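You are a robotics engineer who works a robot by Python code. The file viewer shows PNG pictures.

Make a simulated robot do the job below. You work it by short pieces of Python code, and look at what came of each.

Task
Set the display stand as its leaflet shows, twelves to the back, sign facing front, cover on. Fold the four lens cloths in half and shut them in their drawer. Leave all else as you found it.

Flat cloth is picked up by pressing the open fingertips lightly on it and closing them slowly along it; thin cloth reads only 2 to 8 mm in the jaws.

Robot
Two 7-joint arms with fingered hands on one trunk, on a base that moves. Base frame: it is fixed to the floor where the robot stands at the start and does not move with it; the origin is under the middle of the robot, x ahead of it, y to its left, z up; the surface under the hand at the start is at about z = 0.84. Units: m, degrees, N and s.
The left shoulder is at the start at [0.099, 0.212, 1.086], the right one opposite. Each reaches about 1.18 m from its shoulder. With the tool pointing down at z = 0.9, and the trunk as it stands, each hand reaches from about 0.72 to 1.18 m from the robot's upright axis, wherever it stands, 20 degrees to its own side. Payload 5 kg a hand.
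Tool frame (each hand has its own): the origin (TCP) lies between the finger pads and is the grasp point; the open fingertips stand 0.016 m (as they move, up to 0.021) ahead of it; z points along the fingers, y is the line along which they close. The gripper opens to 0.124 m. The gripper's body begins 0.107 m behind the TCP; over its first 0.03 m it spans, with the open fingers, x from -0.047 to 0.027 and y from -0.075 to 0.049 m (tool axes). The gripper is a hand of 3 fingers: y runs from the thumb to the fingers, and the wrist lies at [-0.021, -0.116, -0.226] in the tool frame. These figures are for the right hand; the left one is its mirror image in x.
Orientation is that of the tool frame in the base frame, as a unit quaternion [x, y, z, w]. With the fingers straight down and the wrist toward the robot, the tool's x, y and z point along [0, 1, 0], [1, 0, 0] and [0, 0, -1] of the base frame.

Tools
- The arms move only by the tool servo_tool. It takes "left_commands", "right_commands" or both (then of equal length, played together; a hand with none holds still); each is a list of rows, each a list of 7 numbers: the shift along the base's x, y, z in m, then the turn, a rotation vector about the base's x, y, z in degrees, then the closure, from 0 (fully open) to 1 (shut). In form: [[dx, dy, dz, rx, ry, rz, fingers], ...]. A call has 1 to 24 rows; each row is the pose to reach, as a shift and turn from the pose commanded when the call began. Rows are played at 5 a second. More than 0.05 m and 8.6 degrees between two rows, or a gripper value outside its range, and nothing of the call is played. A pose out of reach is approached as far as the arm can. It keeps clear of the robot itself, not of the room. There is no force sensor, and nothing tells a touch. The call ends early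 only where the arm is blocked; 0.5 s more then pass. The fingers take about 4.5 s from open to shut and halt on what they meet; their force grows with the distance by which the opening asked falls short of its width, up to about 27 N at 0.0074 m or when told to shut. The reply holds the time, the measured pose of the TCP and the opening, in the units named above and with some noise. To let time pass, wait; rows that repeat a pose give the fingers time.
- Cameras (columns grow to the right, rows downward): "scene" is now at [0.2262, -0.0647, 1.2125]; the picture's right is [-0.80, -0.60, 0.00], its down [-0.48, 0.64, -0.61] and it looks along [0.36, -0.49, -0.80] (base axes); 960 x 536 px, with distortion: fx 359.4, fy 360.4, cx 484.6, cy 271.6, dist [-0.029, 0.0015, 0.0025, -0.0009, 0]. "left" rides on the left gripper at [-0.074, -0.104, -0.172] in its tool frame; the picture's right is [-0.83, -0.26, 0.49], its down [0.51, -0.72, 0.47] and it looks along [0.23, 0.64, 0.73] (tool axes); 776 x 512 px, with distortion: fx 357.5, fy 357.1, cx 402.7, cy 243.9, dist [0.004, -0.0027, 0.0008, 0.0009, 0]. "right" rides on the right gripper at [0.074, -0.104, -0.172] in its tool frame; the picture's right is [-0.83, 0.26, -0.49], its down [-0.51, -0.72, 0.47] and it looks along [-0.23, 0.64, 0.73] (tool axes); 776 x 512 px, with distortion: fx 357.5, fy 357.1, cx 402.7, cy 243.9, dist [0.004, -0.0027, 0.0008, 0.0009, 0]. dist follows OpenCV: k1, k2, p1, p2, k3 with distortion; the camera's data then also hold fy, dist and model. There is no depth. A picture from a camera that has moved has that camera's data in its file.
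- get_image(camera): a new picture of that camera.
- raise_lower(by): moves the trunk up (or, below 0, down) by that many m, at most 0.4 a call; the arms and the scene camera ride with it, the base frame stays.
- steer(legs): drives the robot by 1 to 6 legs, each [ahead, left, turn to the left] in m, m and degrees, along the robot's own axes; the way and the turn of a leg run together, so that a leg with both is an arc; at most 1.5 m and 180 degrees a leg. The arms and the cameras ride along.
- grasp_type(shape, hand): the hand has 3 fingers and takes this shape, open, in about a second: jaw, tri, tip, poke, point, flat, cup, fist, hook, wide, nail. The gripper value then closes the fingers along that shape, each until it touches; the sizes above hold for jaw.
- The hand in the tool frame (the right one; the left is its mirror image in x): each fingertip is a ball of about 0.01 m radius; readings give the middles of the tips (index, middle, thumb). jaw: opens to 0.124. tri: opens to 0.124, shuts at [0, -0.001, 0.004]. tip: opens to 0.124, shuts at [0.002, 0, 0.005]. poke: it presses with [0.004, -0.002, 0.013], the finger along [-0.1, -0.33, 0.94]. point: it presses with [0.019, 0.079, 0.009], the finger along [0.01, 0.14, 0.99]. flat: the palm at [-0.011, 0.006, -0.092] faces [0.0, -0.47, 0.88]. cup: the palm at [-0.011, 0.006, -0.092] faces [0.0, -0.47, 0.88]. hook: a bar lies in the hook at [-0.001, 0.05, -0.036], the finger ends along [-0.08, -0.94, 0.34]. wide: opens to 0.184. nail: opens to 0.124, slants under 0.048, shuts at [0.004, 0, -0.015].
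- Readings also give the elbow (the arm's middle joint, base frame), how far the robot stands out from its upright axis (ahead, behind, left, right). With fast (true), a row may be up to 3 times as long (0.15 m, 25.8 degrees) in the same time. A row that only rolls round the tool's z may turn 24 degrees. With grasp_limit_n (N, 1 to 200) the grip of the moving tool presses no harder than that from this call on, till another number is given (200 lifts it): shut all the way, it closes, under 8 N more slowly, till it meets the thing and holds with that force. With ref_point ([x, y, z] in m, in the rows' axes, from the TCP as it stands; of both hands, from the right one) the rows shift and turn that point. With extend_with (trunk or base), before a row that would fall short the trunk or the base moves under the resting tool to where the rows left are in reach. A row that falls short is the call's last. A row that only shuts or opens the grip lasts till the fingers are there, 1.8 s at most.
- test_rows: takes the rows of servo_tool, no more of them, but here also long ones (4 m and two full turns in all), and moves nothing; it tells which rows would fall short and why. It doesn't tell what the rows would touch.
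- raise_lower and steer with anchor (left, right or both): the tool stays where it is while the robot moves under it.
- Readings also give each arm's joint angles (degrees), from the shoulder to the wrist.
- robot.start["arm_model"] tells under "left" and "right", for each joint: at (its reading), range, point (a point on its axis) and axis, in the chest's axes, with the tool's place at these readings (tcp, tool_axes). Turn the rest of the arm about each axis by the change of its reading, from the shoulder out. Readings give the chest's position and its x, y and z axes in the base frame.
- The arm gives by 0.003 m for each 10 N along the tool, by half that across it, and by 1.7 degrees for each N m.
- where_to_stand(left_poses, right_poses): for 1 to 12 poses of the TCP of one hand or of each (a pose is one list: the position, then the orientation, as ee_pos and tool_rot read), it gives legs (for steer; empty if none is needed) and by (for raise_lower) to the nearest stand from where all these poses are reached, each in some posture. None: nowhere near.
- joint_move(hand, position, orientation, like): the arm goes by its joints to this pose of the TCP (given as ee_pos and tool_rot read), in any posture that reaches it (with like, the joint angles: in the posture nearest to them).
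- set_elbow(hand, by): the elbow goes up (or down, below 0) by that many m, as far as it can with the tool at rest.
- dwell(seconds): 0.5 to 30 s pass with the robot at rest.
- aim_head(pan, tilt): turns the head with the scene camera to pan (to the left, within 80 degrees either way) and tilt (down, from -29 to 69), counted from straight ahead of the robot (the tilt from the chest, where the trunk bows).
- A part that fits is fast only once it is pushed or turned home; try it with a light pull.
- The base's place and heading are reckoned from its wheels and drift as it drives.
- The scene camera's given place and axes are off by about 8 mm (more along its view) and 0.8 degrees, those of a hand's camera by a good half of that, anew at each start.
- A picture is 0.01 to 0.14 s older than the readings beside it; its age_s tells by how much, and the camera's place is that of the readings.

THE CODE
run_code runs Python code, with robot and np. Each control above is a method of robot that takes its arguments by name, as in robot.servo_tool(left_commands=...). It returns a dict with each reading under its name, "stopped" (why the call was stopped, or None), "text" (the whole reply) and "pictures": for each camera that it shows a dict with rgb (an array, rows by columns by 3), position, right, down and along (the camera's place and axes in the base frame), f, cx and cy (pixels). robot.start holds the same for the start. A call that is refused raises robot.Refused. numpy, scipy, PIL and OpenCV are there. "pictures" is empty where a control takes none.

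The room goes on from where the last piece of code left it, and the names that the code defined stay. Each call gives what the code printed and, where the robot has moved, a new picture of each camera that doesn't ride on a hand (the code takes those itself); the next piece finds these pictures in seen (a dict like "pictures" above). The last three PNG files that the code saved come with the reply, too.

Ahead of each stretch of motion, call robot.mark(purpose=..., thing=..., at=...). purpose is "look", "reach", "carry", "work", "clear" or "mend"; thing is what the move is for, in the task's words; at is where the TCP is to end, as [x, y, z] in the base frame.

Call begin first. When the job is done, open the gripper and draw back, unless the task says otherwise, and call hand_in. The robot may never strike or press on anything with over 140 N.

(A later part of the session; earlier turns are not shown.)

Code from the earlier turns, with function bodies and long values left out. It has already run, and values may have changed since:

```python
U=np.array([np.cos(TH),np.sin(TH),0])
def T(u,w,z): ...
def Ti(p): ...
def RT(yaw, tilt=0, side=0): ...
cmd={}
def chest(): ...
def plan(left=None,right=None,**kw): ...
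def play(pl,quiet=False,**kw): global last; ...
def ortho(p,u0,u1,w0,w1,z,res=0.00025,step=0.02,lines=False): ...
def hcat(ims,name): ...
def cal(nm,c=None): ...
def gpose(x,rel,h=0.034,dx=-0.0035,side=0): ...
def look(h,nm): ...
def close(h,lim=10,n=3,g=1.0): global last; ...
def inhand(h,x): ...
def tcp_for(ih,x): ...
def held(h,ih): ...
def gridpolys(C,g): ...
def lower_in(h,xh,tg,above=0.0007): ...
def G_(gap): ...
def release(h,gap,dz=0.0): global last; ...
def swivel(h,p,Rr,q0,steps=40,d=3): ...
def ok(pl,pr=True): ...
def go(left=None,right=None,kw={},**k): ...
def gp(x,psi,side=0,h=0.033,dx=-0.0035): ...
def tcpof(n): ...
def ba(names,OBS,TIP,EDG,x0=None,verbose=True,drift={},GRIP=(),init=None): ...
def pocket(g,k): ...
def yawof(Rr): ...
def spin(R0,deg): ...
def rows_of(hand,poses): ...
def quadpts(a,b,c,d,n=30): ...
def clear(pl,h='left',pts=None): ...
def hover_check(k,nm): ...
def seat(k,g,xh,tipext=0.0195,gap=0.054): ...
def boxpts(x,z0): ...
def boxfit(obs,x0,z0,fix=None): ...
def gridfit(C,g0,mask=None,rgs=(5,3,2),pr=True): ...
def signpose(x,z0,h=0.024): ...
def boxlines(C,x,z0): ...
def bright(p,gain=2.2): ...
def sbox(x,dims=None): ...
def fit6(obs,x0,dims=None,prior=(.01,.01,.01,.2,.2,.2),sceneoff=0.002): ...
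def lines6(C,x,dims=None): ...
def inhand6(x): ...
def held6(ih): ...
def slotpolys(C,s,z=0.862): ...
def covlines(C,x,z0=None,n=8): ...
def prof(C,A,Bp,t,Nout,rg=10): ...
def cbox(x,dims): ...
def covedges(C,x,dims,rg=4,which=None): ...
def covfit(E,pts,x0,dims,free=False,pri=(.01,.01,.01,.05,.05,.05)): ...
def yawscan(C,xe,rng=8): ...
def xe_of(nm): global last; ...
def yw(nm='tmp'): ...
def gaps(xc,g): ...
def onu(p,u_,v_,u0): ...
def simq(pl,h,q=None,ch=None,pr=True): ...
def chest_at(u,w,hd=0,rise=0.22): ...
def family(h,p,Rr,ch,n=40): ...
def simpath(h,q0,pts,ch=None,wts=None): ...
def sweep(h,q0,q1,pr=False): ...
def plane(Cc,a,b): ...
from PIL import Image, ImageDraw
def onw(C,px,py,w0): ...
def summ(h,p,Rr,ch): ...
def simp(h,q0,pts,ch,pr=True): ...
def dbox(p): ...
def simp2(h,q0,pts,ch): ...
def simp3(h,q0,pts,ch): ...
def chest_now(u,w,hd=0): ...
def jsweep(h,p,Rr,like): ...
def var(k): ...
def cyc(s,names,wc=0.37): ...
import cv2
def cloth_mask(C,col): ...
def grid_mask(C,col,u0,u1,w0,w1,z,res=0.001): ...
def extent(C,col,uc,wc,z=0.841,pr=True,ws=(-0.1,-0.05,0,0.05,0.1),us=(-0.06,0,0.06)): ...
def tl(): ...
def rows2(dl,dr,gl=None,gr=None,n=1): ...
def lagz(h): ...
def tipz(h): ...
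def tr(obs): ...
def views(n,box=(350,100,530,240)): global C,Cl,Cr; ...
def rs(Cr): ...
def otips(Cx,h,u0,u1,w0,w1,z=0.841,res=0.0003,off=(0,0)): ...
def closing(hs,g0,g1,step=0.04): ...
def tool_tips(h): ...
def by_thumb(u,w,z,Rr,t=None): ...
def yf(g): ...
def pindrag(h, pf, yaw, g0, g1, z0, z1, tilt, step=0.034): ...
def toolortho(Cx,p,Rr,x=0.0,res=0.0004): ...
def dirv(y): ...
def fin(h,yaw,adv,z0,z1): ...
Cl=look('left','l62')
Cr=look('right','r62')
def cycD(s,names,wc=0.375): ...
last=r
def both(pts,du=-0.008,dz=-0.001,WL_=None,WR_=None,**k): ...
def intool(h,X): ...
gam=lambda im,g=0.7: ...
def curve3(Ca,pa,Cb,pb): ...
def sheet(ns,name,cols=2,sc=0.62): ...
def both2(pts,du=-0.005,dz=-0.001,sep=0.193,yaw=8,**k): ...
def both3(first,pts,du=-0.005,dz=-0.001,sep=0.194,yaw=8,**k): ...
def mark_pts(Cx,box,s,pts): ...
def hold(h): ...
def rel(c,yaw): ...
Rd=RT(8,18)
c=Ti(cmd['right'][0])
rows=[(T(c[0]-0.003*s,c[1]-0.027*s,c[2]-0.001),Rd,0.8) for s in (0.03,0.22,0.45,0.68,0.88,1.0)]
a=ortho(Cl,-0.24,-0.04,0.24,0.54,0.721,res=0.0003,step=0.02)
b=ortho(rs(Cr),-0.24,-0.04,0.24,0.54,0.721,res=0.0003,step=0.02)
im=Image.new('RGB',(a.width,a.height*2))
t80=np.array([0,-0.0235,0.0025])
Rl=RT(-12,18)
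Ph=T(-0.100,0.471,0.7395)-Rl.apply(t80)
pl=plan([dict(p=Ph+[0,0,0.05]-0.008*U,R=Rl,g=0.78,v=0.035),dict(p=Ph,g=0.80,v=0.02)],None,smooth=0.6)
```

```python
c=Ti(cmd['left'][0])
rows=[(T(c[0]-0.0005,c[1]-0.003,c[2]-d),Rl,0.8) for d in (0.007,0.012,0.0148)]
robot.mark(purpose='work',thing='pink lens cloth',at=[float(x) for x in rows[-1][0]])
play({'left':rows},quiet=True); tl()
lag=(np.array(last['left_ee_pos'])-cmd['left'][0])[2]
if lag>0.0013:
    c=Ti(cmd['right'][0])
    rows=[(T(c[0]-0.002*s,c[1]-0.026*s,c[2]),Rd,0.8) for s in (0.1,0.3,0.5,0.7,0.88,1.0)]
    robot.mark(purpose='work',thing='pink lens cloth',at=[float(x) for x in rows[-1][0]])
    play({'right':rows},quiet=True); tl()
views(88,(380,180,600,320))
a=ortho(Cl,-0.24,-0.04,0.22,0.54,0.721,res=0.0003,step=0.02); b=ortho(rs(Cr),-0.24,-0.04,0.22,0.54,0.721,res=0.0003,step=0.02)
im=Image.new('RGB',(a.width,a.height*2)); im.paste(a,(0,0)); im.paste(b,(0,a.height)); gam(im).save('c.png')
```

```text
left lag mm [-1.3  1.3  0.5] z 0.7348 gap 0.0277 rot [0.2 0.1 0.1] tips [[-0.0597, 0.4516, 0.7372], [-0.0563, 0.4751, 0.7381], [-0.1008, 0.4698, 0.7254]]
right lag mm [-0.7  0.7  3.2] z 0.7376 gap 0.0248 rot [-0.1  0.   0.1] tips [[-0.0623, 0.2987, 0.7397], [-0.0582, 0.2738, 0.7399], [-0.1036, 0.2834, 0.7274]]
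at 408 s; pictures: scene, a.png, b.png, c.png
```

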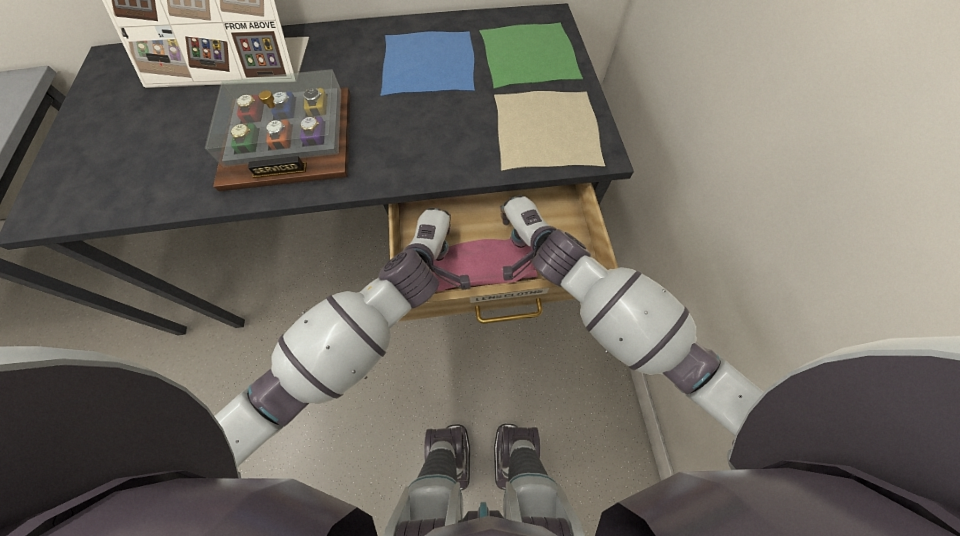

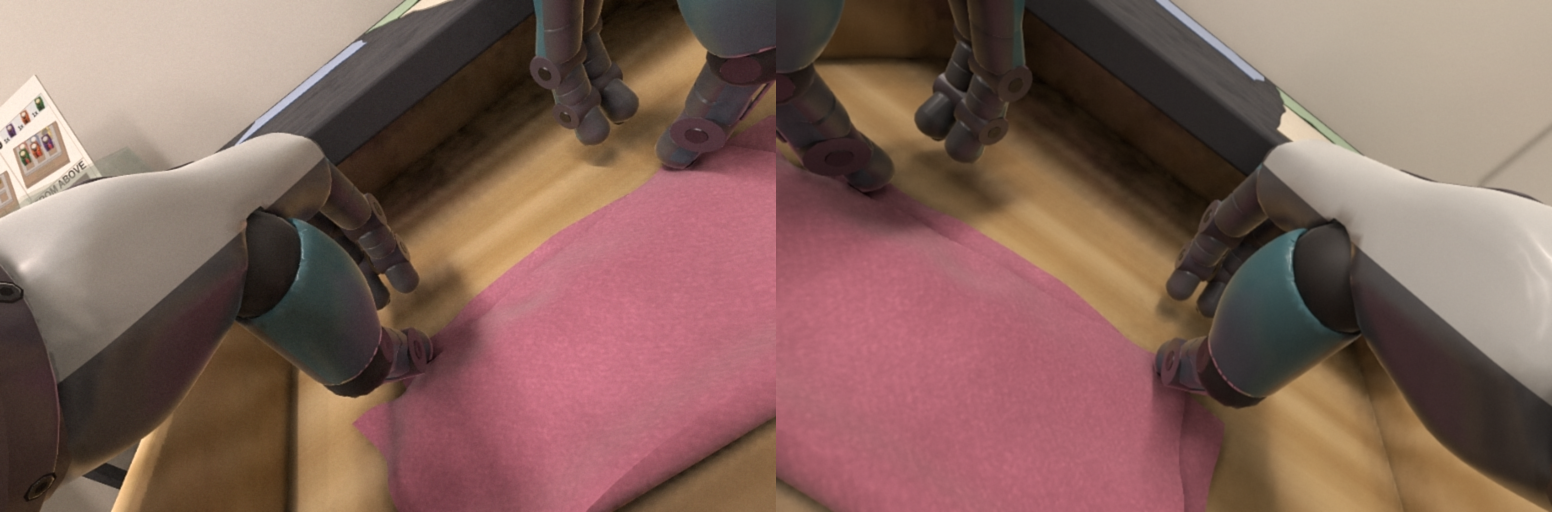

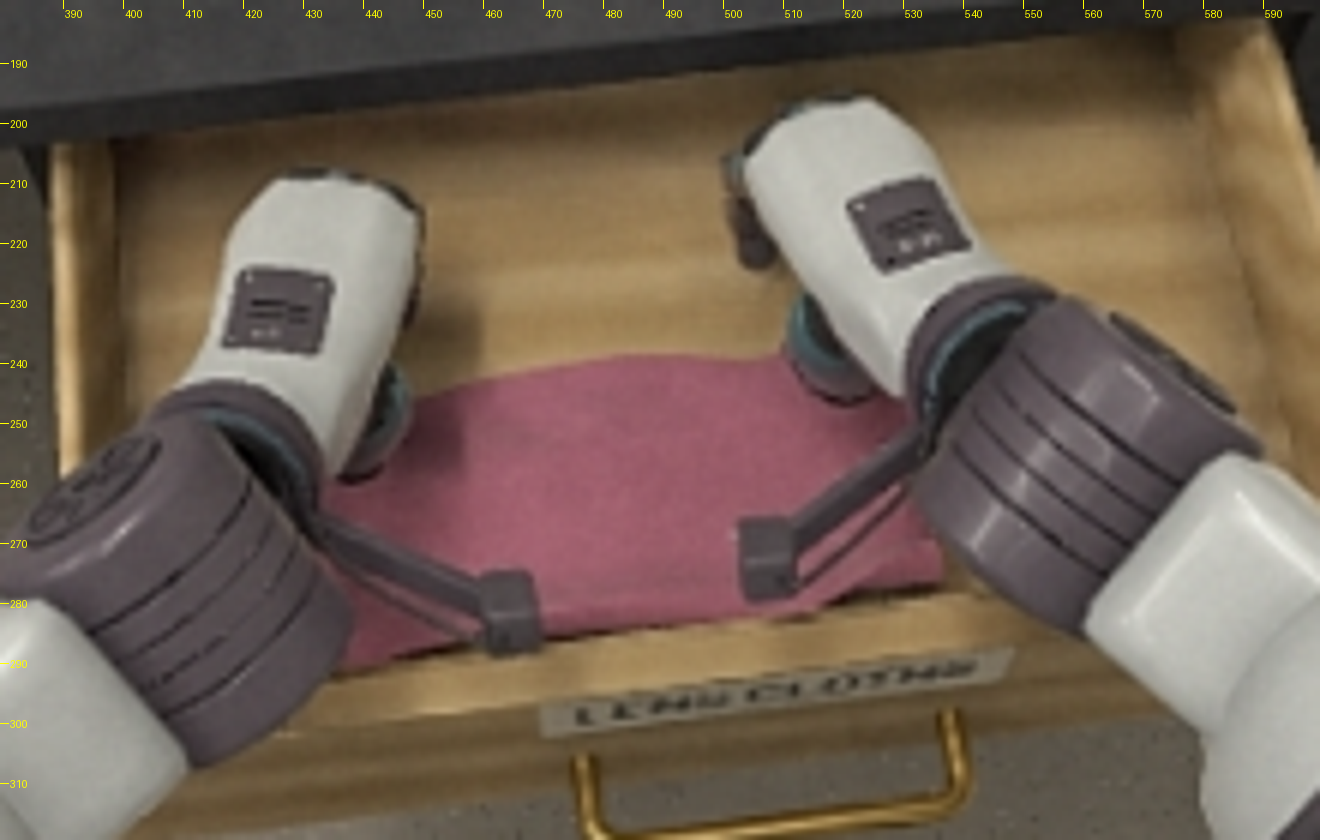

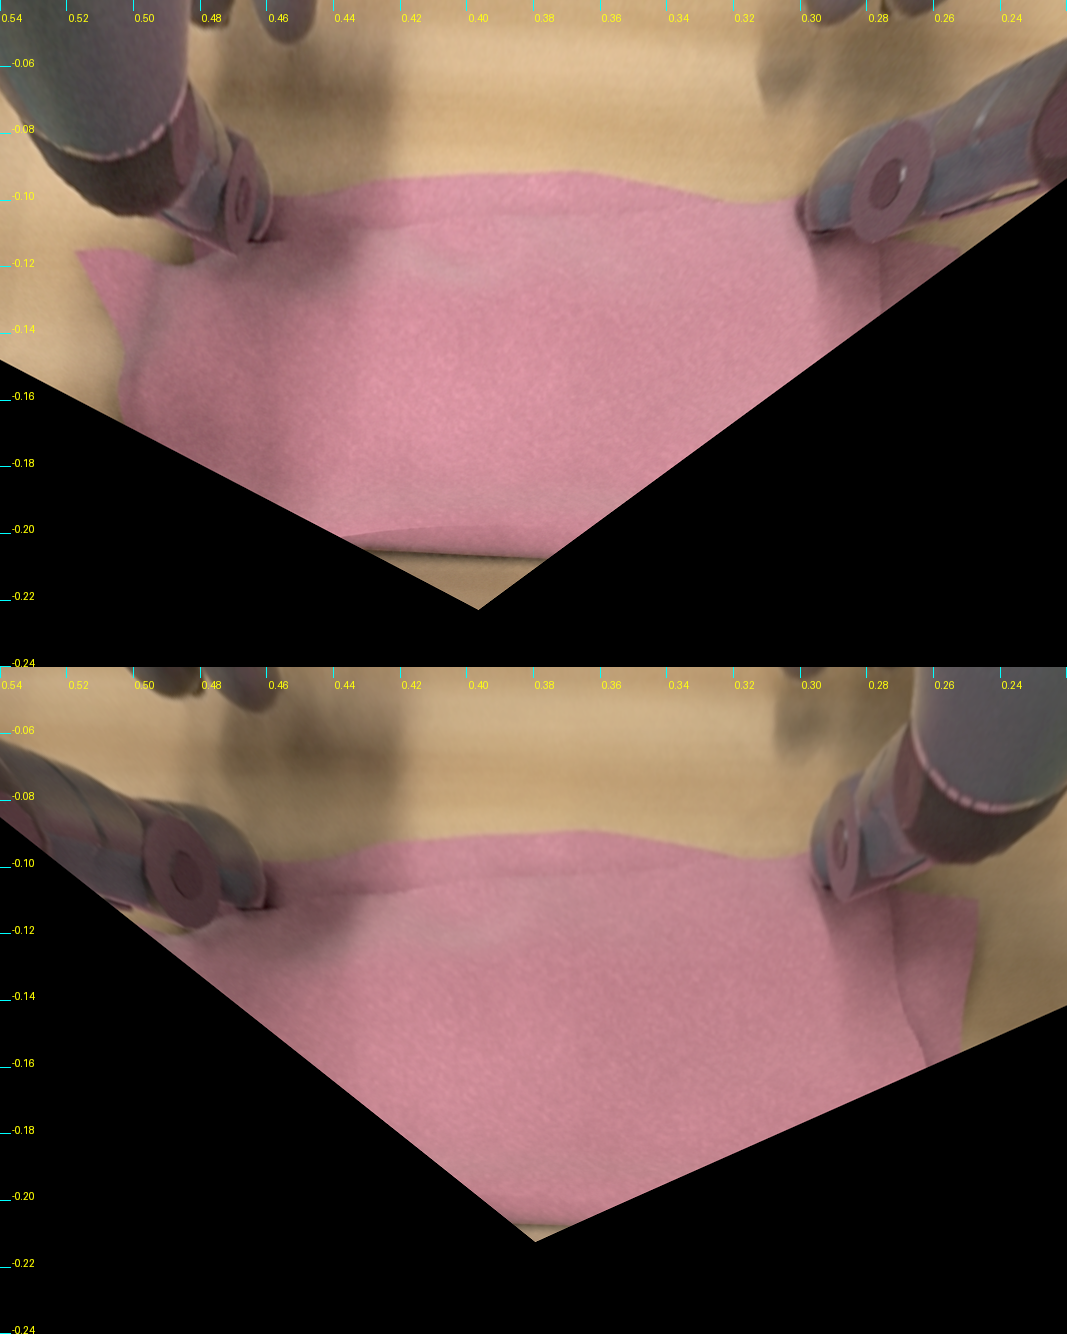

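```python
c=Ti(cmd['left'][0])
rows=[(T(c[0]+0.001,c[1],c[2]-d),Rl,0.8) for d in (0.002,0.0035)]
robot.mark(purpose='work',thing='pink lens cloth',at=[float(x) for x in rows[-1][0]])
play({'left':rows},quiet=True); tl()
lag=(np.array(last['left_ee_pos'])-cmd['left'][0])[2]
if lag>0.0013:
    c=Ti(cmd['right'][0])
    rows=[(T(c[0]-0.002*s,c[1]-0.026*s,c[2]),Rd,0.8) for s in (0.1,0.3,0.5,0.7,0.88,1.0)]
    robot.mark(purpose='work',thing='pink lens cloth',at=[float(x) for x in rows[-1][0]])
    play({'right':rows},quiet=True); tl()
views(89,(380,180,600,320))
a=ortho(Cl,-0.24,-0.04,0.22,0.54,0.721,res=0.0003,step=0.02); b=ortho(rs(Cr),-0.24,-0.04,0.22,0.54,0.721,res=0.0003,step=0.02)
im=Image.new('RGB',(a.width,a.height*2)); im.paste(a,(0,0)); im.paste(b,(0,a.height)); gam(im).save('c.png')
```

```text
left lag mm [-1.9  1.1  3.8] z 0.7346 gap 0.0266 rot [0.2 0.3 0.1] tips [[-0.0593, 0.4514, 0.737], [-0.0559, 0.4749, 0.7377], [-0.1003, 0.4688, 0.7259]]
right lag mm [-0.6  0.3  3.1] z 0.7375 gap 0.0263 rot [-0.1 -0.1  0.1] tips [[-0.0623, 0.2982, 0.7396], [-0.0581, 0.2734, 0.7399], [-0.1046, 0.2827, 0.727]]
left lag mm [-1.1  0.8  4.1] z 0.7349 gap 0.0274 rot [0.1 0.3 0.1] tips [[-0.0585, 0.4511, 0.7373], [-0.0551, 0.4746, 0.7381], [-0.1007, 0.4679, 0.7248]]
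right lag mm [-1.   1.1  3. ] z 0.7374 gap 0.0266 rot [ 0.2 -0.1 -0. ] tips [[-0.0646, 0.273, 0.7395], [-0.0605, 0.2482, 0.7397], [-0.107, 0.2577, 0.7269]]
at 411 s; pictures: scene, a.png, b.png, c.png
```

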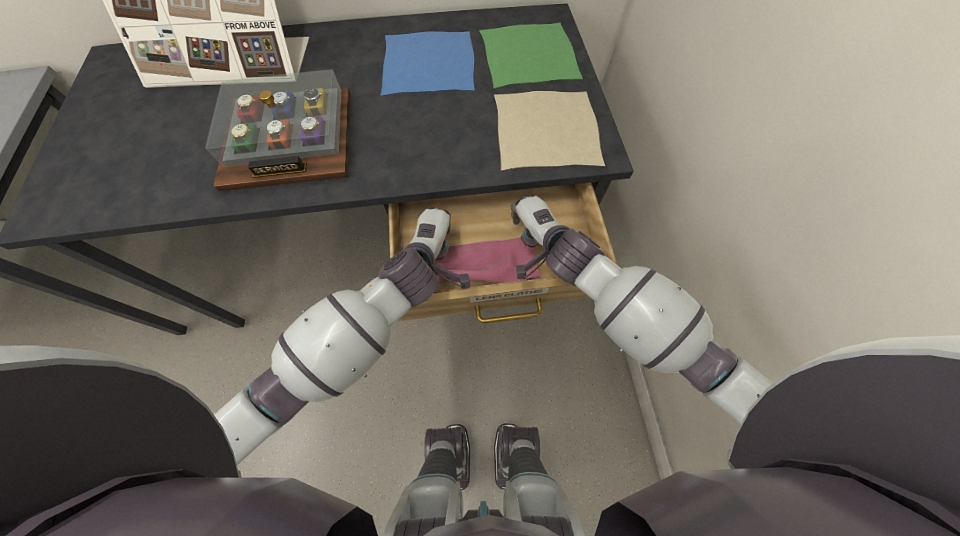

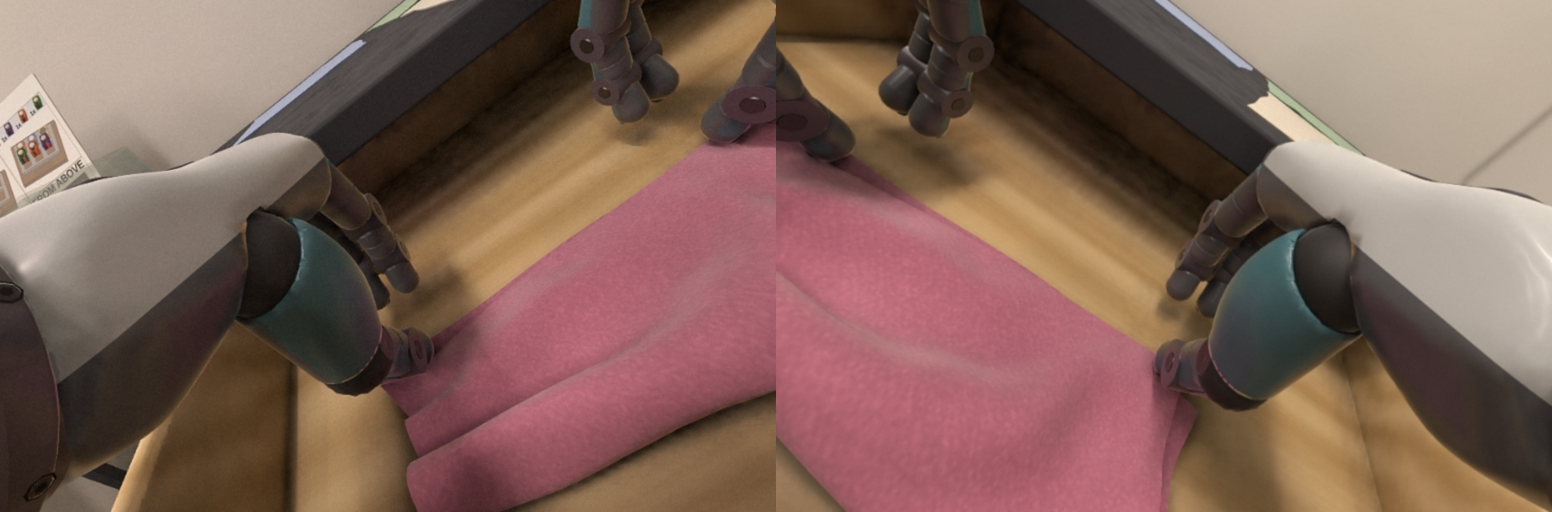

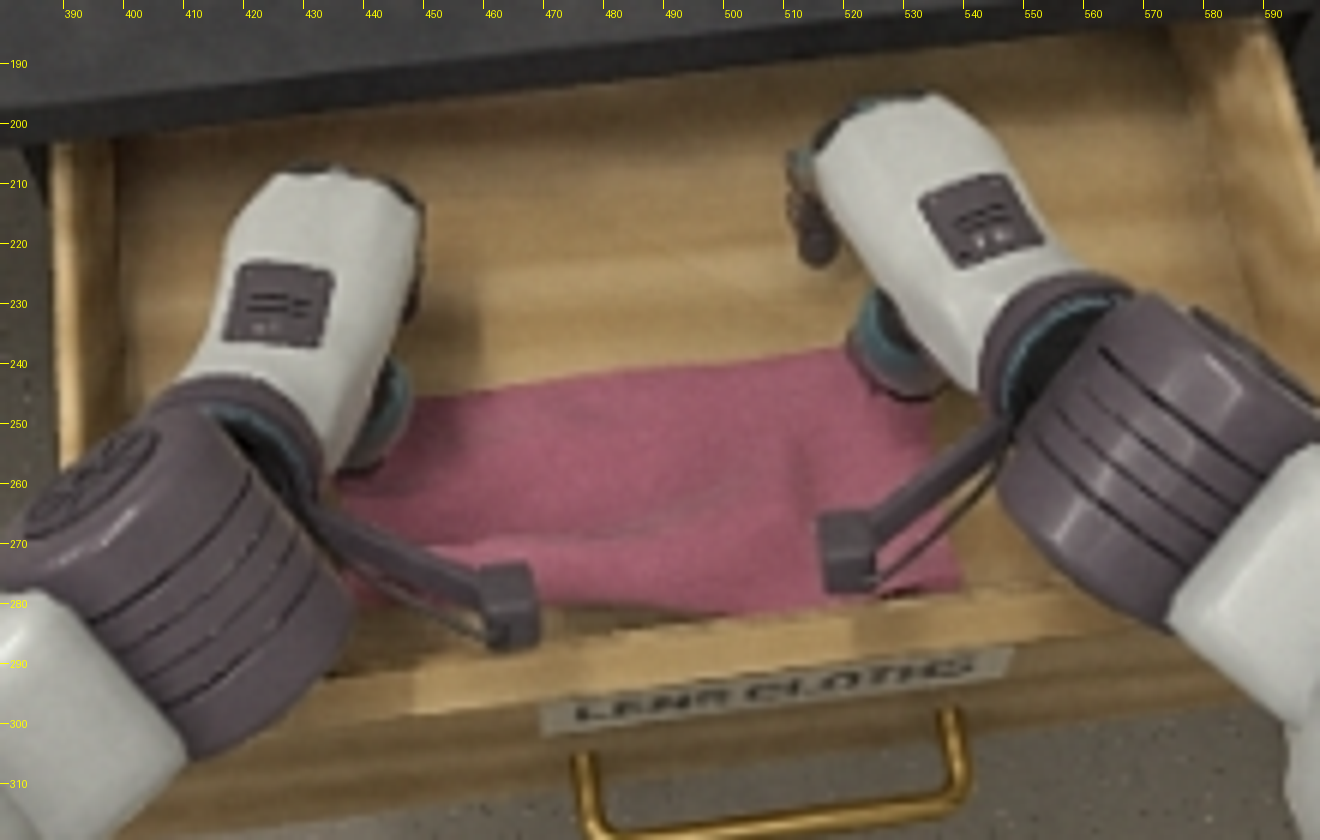

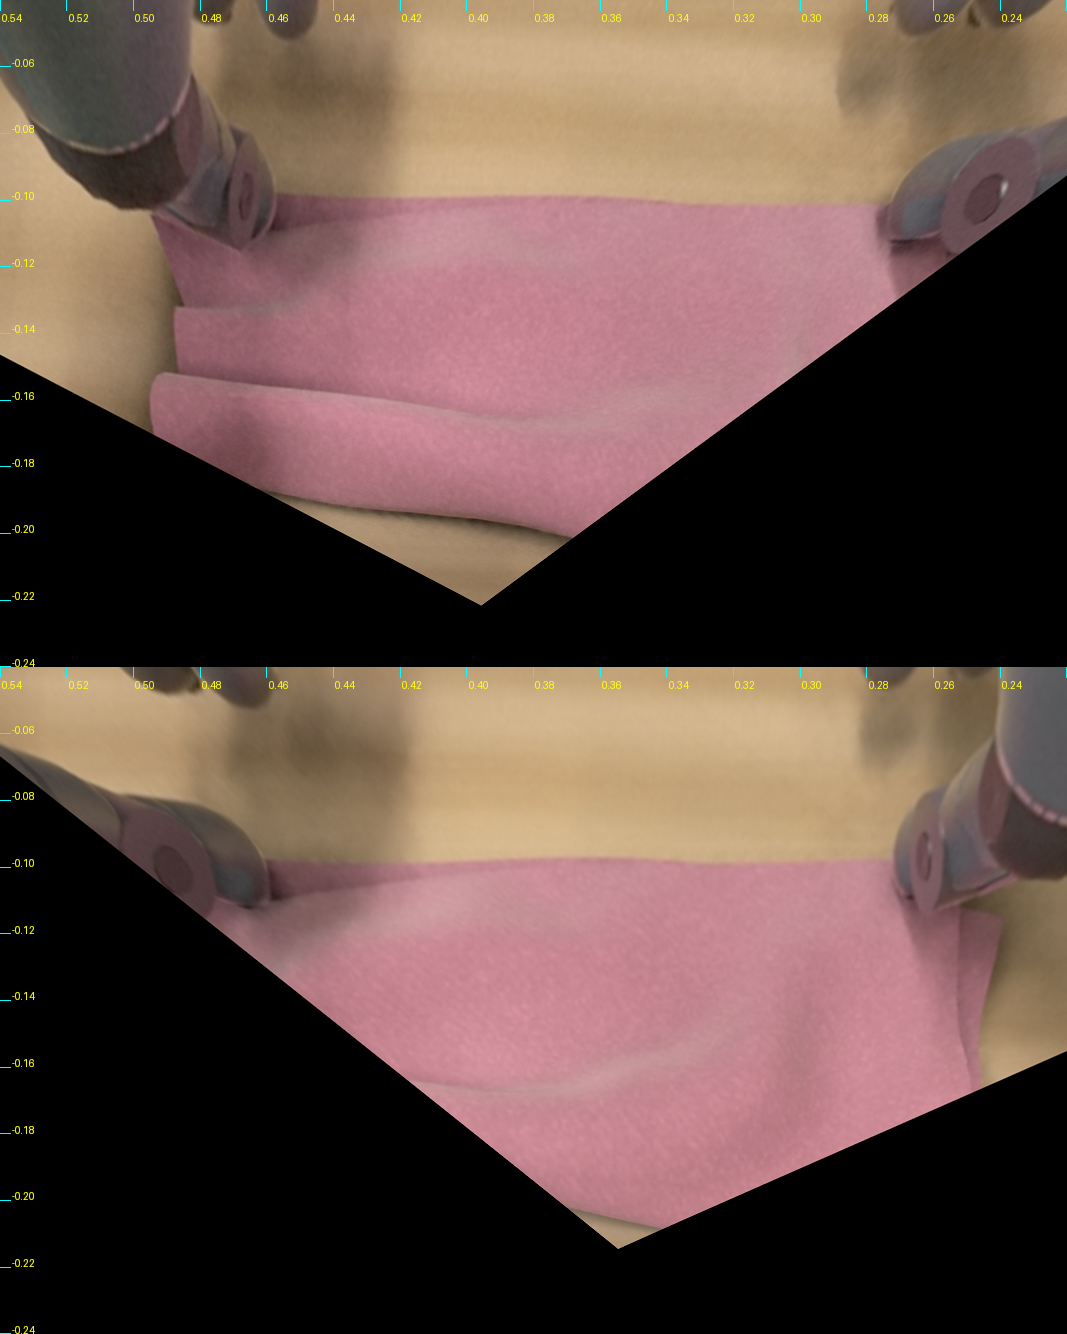

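```python
cl,cr=Ti(cmd['left'][0]),Ti(cmd['right'][0])
L=[dict(p=T(cl[0]-0.003,cl[1],cl[2]+0.02),v=0.015),dict(p=T(-0.10,cl[1]-0.005,0.80),v=0.03,g=0.76),dict(p=T(-0.115,0.44,0.885),R=RT(-8,4),g=0.66,v=0.04)]
Rr=[dict(p=T(cr[0]-0.003,cr[1],cr[2]+0.02),v=0.015),dict(p=T(-0.105,cr[1],0.80),v=0.03,g=0.76),dict(p=T(-0.12,0.245,0.885),R=RT(8,4),g=0.66,v=0.04)]
pl=plan(L,Rr,smooth=0.6)
print(len(pl['left']),ok(pl))
robot.mark(purpose='clear',thing='pink lens cloth',at=[float(x) for x in pl['left'][-1][0]])
play(pl)
views(90,(380,180,600,320))
def drawer_ortho():
    a=ortho(Cl,-0.245,-0.02,0.2,0.55,0.721,res=0.0003,step=0.02); b=ortho(rs(Cr),-0.245,-0.02,0.2,0.55,0.721,res=0.0003,step=0.02)
    im=Image.new('RGB',(a.width,a.height*2)); im.paste(a,(0,0)); im.paste(b,(0,a.height)); gam(im).save('c.png')
drawer_ortho()
```

```text
7 True
left t 412.6 T [-0.1158  0.4418  0.8855] cmd [-0.115  0.44   0.885] yaw -7.9 rot err 0.1 gap 0.0421 q [15.1, 26.8, -38.4, 128.6, -2.9, -86.8, 45.9] elb [-0.466   0.831   0.9471]
right t 412.6 T [-0.1209  0.2454  0.8866] cmd [-0.12   0.245  0.885] yaw 7.8 rot err 0.5 gap 0.0425 q [20.8, 42.4, -40.0, 127.0, 16.5, -70.8, 39.2] elb [-0.5708 -0.0888  1.0241]
at 413 s; pictures: scene, a.png, b.png, c.png
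```

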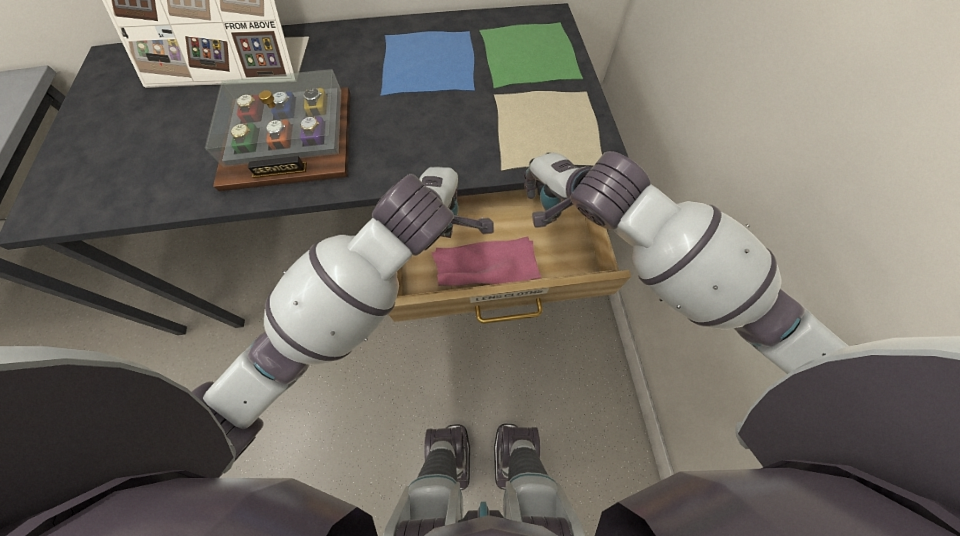

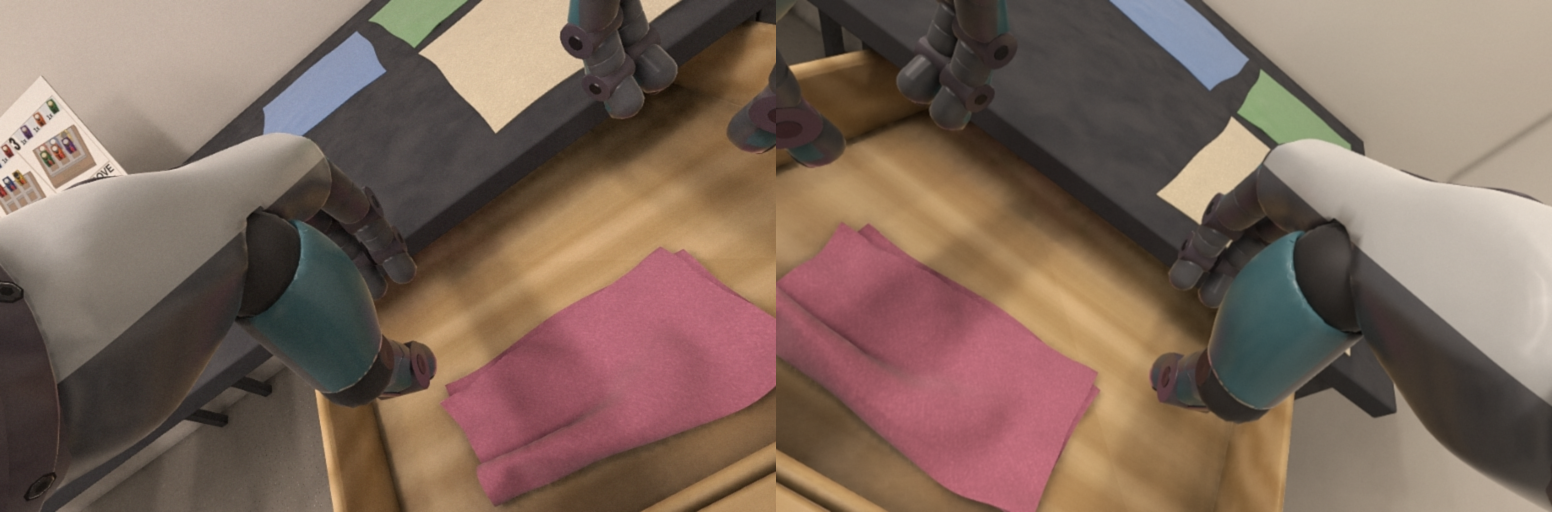

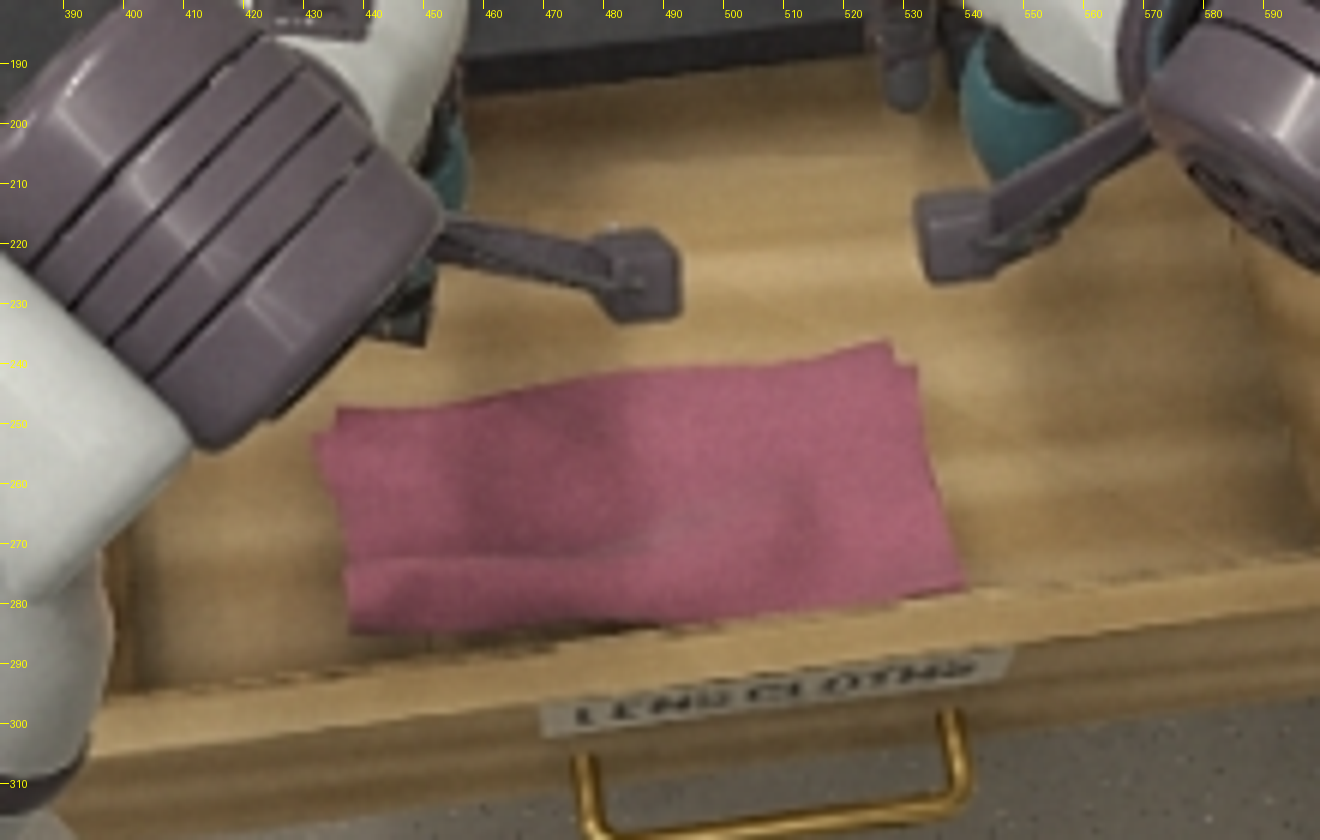

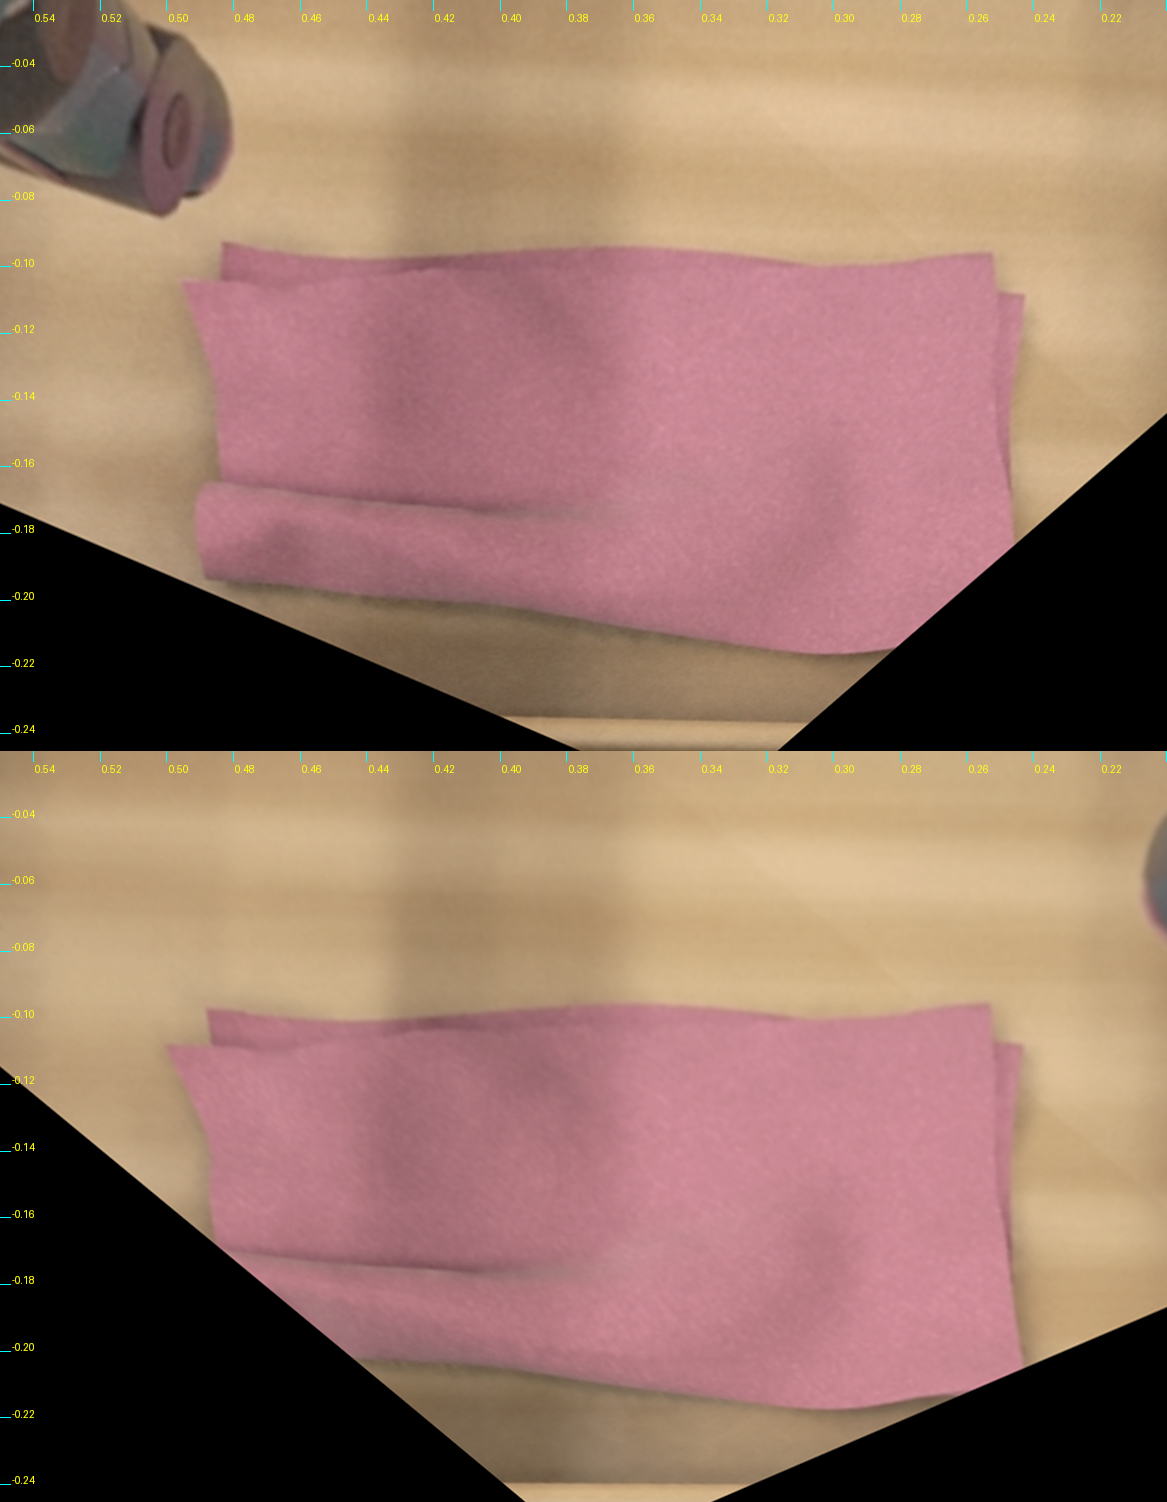

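```python
C89=cal('s89')
def outline(Cx,col,uc,wc,z=0.841,half=0.17):
    uu,ww,v=grid_mask(Cx,col,uc-half,uc+half,wc-half,wc+half,z)
    m=(v>0.5).astype('u1'); n,lab,stt,cen=cv2.connectedComponentsWithStats(m); k=1+np.argmax(stt[1:,4]); m=(lab==k).astype('u1')
    cs,_=cv2.findContours(m,cv2.RETR_EXTERNAL,cv2.CHAIN_APPROX_NONE); c=max(cs,key=len)[:,0,:]
    Q=np.c_[uu[c[:,1]],ww[c[:,0]]]; ctr=np.array([uu[int(round(cen[k][1]))],ww[int(round(cen[k][0]))]])
    cor={n:Q[np.argmax((Q-ctr)@np.array(d))] for n,d in dict(FL=(-1,1),FR=(-1,-1),BL=(1,1),BR=(1,-1)).items()}
    return Q,ctr,cor,m.sum()*1e-6
for col,uc,wc in (('cream',0.14,0.165),('blue',0.435,0.445),('green',0.43,0.155)):
    Q,ctr,cor,A=outline(C89,col,uc,wc); print(col,ctr.round(4),{k:v.round(4).tolist() for k,v in cor.items()},'area %.4f'%A)
    extent(C89,col,*ctr,ws=(-0.11,-0.095,-0.08,0,0.08,0.095,0.11),us=(-0.035,0,0.035))
hcat([ortho(C89,-0.04,0.60,-0.03,0.62,0.841,res=0.0007,step=0.05)],'a')
for h,p,y in (('left',(0.145,0.265),-8),('right',(0.125,0.062),8)):
    simp(h,last[h+'_joint angles'],[('up',T(0.0,p[1]+0.08,0.90),RT(y,0)),('pinch',T(p[0],p[1],0.853),RT(y,0.8)),('end',T(p[0]+0.025,p[1],0.853),RT(y,3)),('lift',T(p[0],p[1],0.985),RT(y,0)),('edge',T(-0.05,p[1]+0.2,0.95),RT(y,15))],chest())
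```

```text
cream [0.142 0.167] {'FL': [0.026, 0.305], 'FR': [0.006, 0.057], 'BL': [0.277, 0.277], 'BR': [0.251, 0.034]} area 0.0625
  u front/back at w [0.057 0.072 0.087 0.167 0.247 0.262 0.277] [[0.0055, 0.2545], [0.0035, 0.2565], [0.0085, 0.2585], [0.0165, 0.2735], [0.0255, 0.2725], [0.0265, 0.2755], [0.0245, 0.2775]] 
  w right/left [[0.0425, 0.2965], [0.0375, 0.2925], [0.0355, 0.2875]]
blue [0.437 0.441] {'FL': [0.32, 0.577], 'FR': [0.297, 0.333], 'BL': [0.57, 0.552], 'BR': [0.548, 0.313]} area 0.0635
  u front/back at w [0.331 0.346 0.361 0.441 0.521 0.536 0.551] [[0.3025, 0.5515], [0.2985, 0.5535], [0.3005, 0.5555], [0.3085, 0.5675], [0.3175, 0.5655], [0.3165, 0.5685], [0.3185, 0.5705]] 
  w right/left [[0.3175, 0.5725], [0.3125, 0.5685], [0.3105, 0.5615]]
green [0.432 0.152] {'FL': [0.301, 0.276], 'FR': [0.304, 0.033], 'BL': [0.552, 0.274], 'BR': [0.554, 0.03]} area 0.0627
  u front/back at w [0.042 0.057 0.072 0.152 0.232 0.247 0.262] [[0.3045, 0.5565], [0.3065, 0.5535], [0.3085, 0.5555], [0.3065, 0.5605], [0.3095, 0.5565], [0.3035, 0.5535], [0.3025, 0.5565]] 
  w right/left [[0.0275, 0.2785], [0.0235, 0.2765], [0.0235, 0.2765]]
  left up       [ 31.  14. -40. 109.   2. -90.  42.] elb [-0.35  0.71  0.96] margin 18 minw 0.71 err 0.0000
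  left pinch    [ 44.   4. -40.  78.   2. -74.  40.] elb [-0.28  0.61  1.01] margin 27 minw 0.61 err 0.0000
  left end      [ 45.   3. -40.  74.   1. -70.  40.] elb [-0.27  0.61  1.01] margin 26 minw 0.61 err 0.0000
  left lift     [ 50.   3. -38.  86.   6. -88.  37.] elb [-0.24  0.61  1.04] margin 26 minw 0.61 err 0.0000
  left edge     [ 18.  30. -35. 130.  -4. -81.  45.] elb [-0.44  0.85  0.96] margin 14 minw 0.62 err 0.0000
  right up       [ 34.  43. -37. 108.  35. -67.  26.] elb [-0.5  -0.11  1.06] margin 19 minw -0.11 err 0.0000
  right pinch    [ 44.  37. -39.  82.  43. -56.  10.] elb [-0.42 -0.07  1.07] margin 39 minw -0.10 err 0.0000
  right end      [ 45.  35. -39.  78.  42. -53.   8.] elb [-0.41 -0.06  1.07] margin 58 minw -0.07 err 0.0000
  right lift     [ 50.  40. -37.  90.  46. -69.  13.] elb [-0.4  -0.1   1.12] margin 46 minw -0.10 err 0.0000
  right edge     [ 26.  39. -39. 126.  13. -67.  39.] elb [-0.53 -0.07  1.02] margin 18 minw -0.10 err 0.0000
at 413 s; pictures: a.png
```

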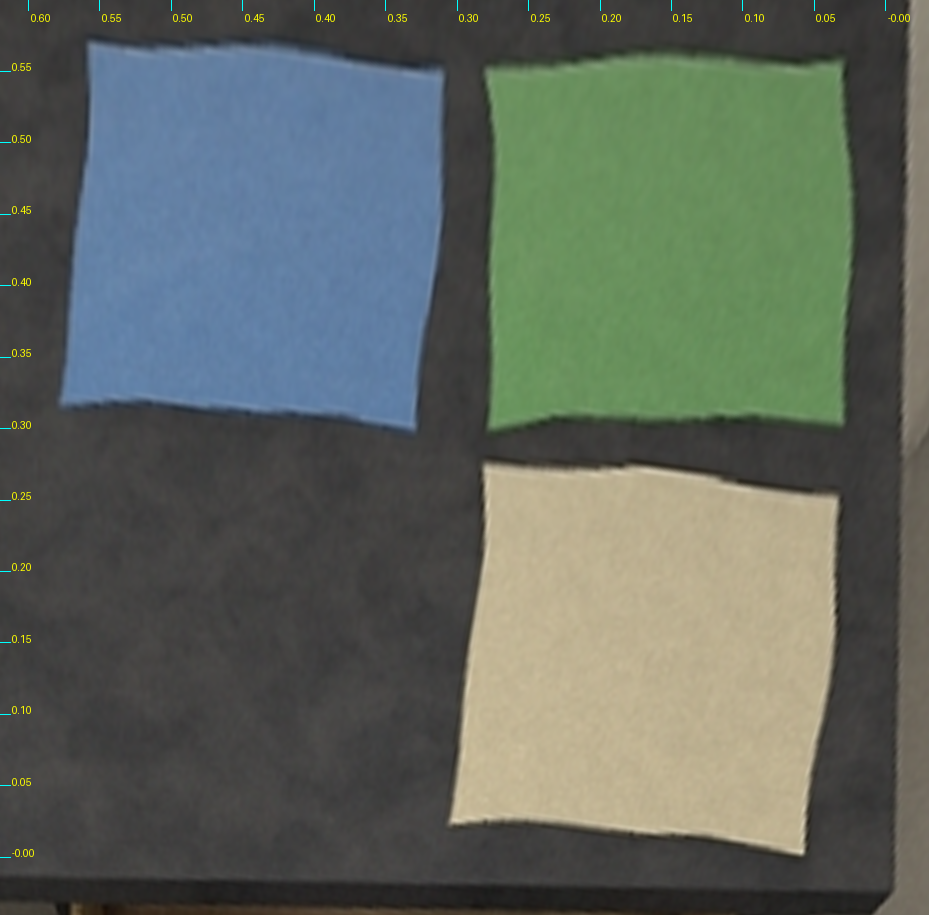

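```python
G56=G_(0.056)
yL,yR=-13,2
pL=np.array([0.1485,0.2615]); pR=np.array([0.131,0.068])-[0.005,0.007]
L=[dict(p=T(0.0,0.385,0.895),R=RT(-10,2),g=0.6,v=0.045),dict(p=T(*pL,0.872),R=RT(yL,0.8),g=G56,v=0.04)]
Rr=[dict(p=T(-0.01,0.187,0.895),R=RT(5,2),g=0.6,v=0.045),dict(p=T(*pR,0.872),R=RT(yR,0.8),g=G56,v=0.04)]
pl=plan(L,Rr,smooth=1.0)
print(len(pl['left']),ok(pl))
o=simq(pl,'right',pr=False); mw=min(x[1][1] for x in o); print(mw)
assert mw>-0.125
robot.mark(purpose='reach',thing='cream lens cloth',at=[float(x) for x in pl['left'][-1][0]])
play(pl); tl()
views(91,(440,60,680,220))
hcat([otips(Cl,'left',-0.02,0.30,0.0,0.33,res=0.0004),otips(Cr,'right',-0.02,0.30,0.0,0.33,res=0.0004)],'c')
for Cx in (Cl,Cr): extent(Cx,'cream',0.142,0.167,ws=(-0.1,-0.08,-0.05,0,0.05,0.08,0.1),us=(-0.06,-0.03,0,0.03))
```

```text
10 True
-0.0885
left t 415.2 T [0.1481 0.263  0.8724] cmd [0.1485 0.2615 0.872 ] yaw -13.0 rot err 0.1 gap 0.0551 q [46.7, 6.7, -44.0, 78.9, 8.4, -73.5, 38.0] elb [-0.2553  0.6344  1.022 ]
right t 415.2 T [0.1247 0.0617 0.874 ] cmd [0.126 0.061 0.872] yaw 2.1 rot err 0.1 gap 0.054 q [43.3, 36.5, -37.2, 84.6, 37.4, -60.1, 17.5] elb [-0.4227 -0.0712  1.071 ]
left lag mm [-0.4  1.5  0.4] z 0.8724 gap 0.0551 rot [ 0.1  0.  -0. ] tips [[0.1821, 0.2452, 0.8685], [0.1882, 0.2692, 0.8678], [0.1116, 0.271, 0.8687]]
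right lag mm [-1.3  0.7  2. ] z 0.874 gap 0.054 rot [ 0.1 -0.   0.1] tips [[0.1615, 0.0722, 0.8698], [0.1628, 0.0472, 0.8695], [0.0853, 0.06, 0.8681]]
  u front/back at w [0.067 0.087 0.117 0.167 0.217 0.247 0.267] [[nan, 0.2535], [nan, 0.2565], [nan, 0.2625], [0.0205, 0.2715], [0.0265, 0.2695], [nan, 0.1915], [nan, 0.2685]] 
  w right/left [[nan, 0.2945], [0.0505, 0.2735], [0.0395, 0.2825], [0.0385, 0.2855]]
  u front/back at w [0.067 0.087 0.117 0.167 0.217 0.247 0.267] [[nan, 0.2495], [nan, 0.2515], [nan, 0.2585], [0.0145, 0.2645], [nan, 0.2625], [nan, 0.2635], [nan, 0.2645]] 
  w right/left [[0.0405, nan], [0.0505, 0.2705], [0.0315, 0.2815], [0.0355, 0.2765]]
at 415 s; pictures: scene, a.png, b.png, c.png
```

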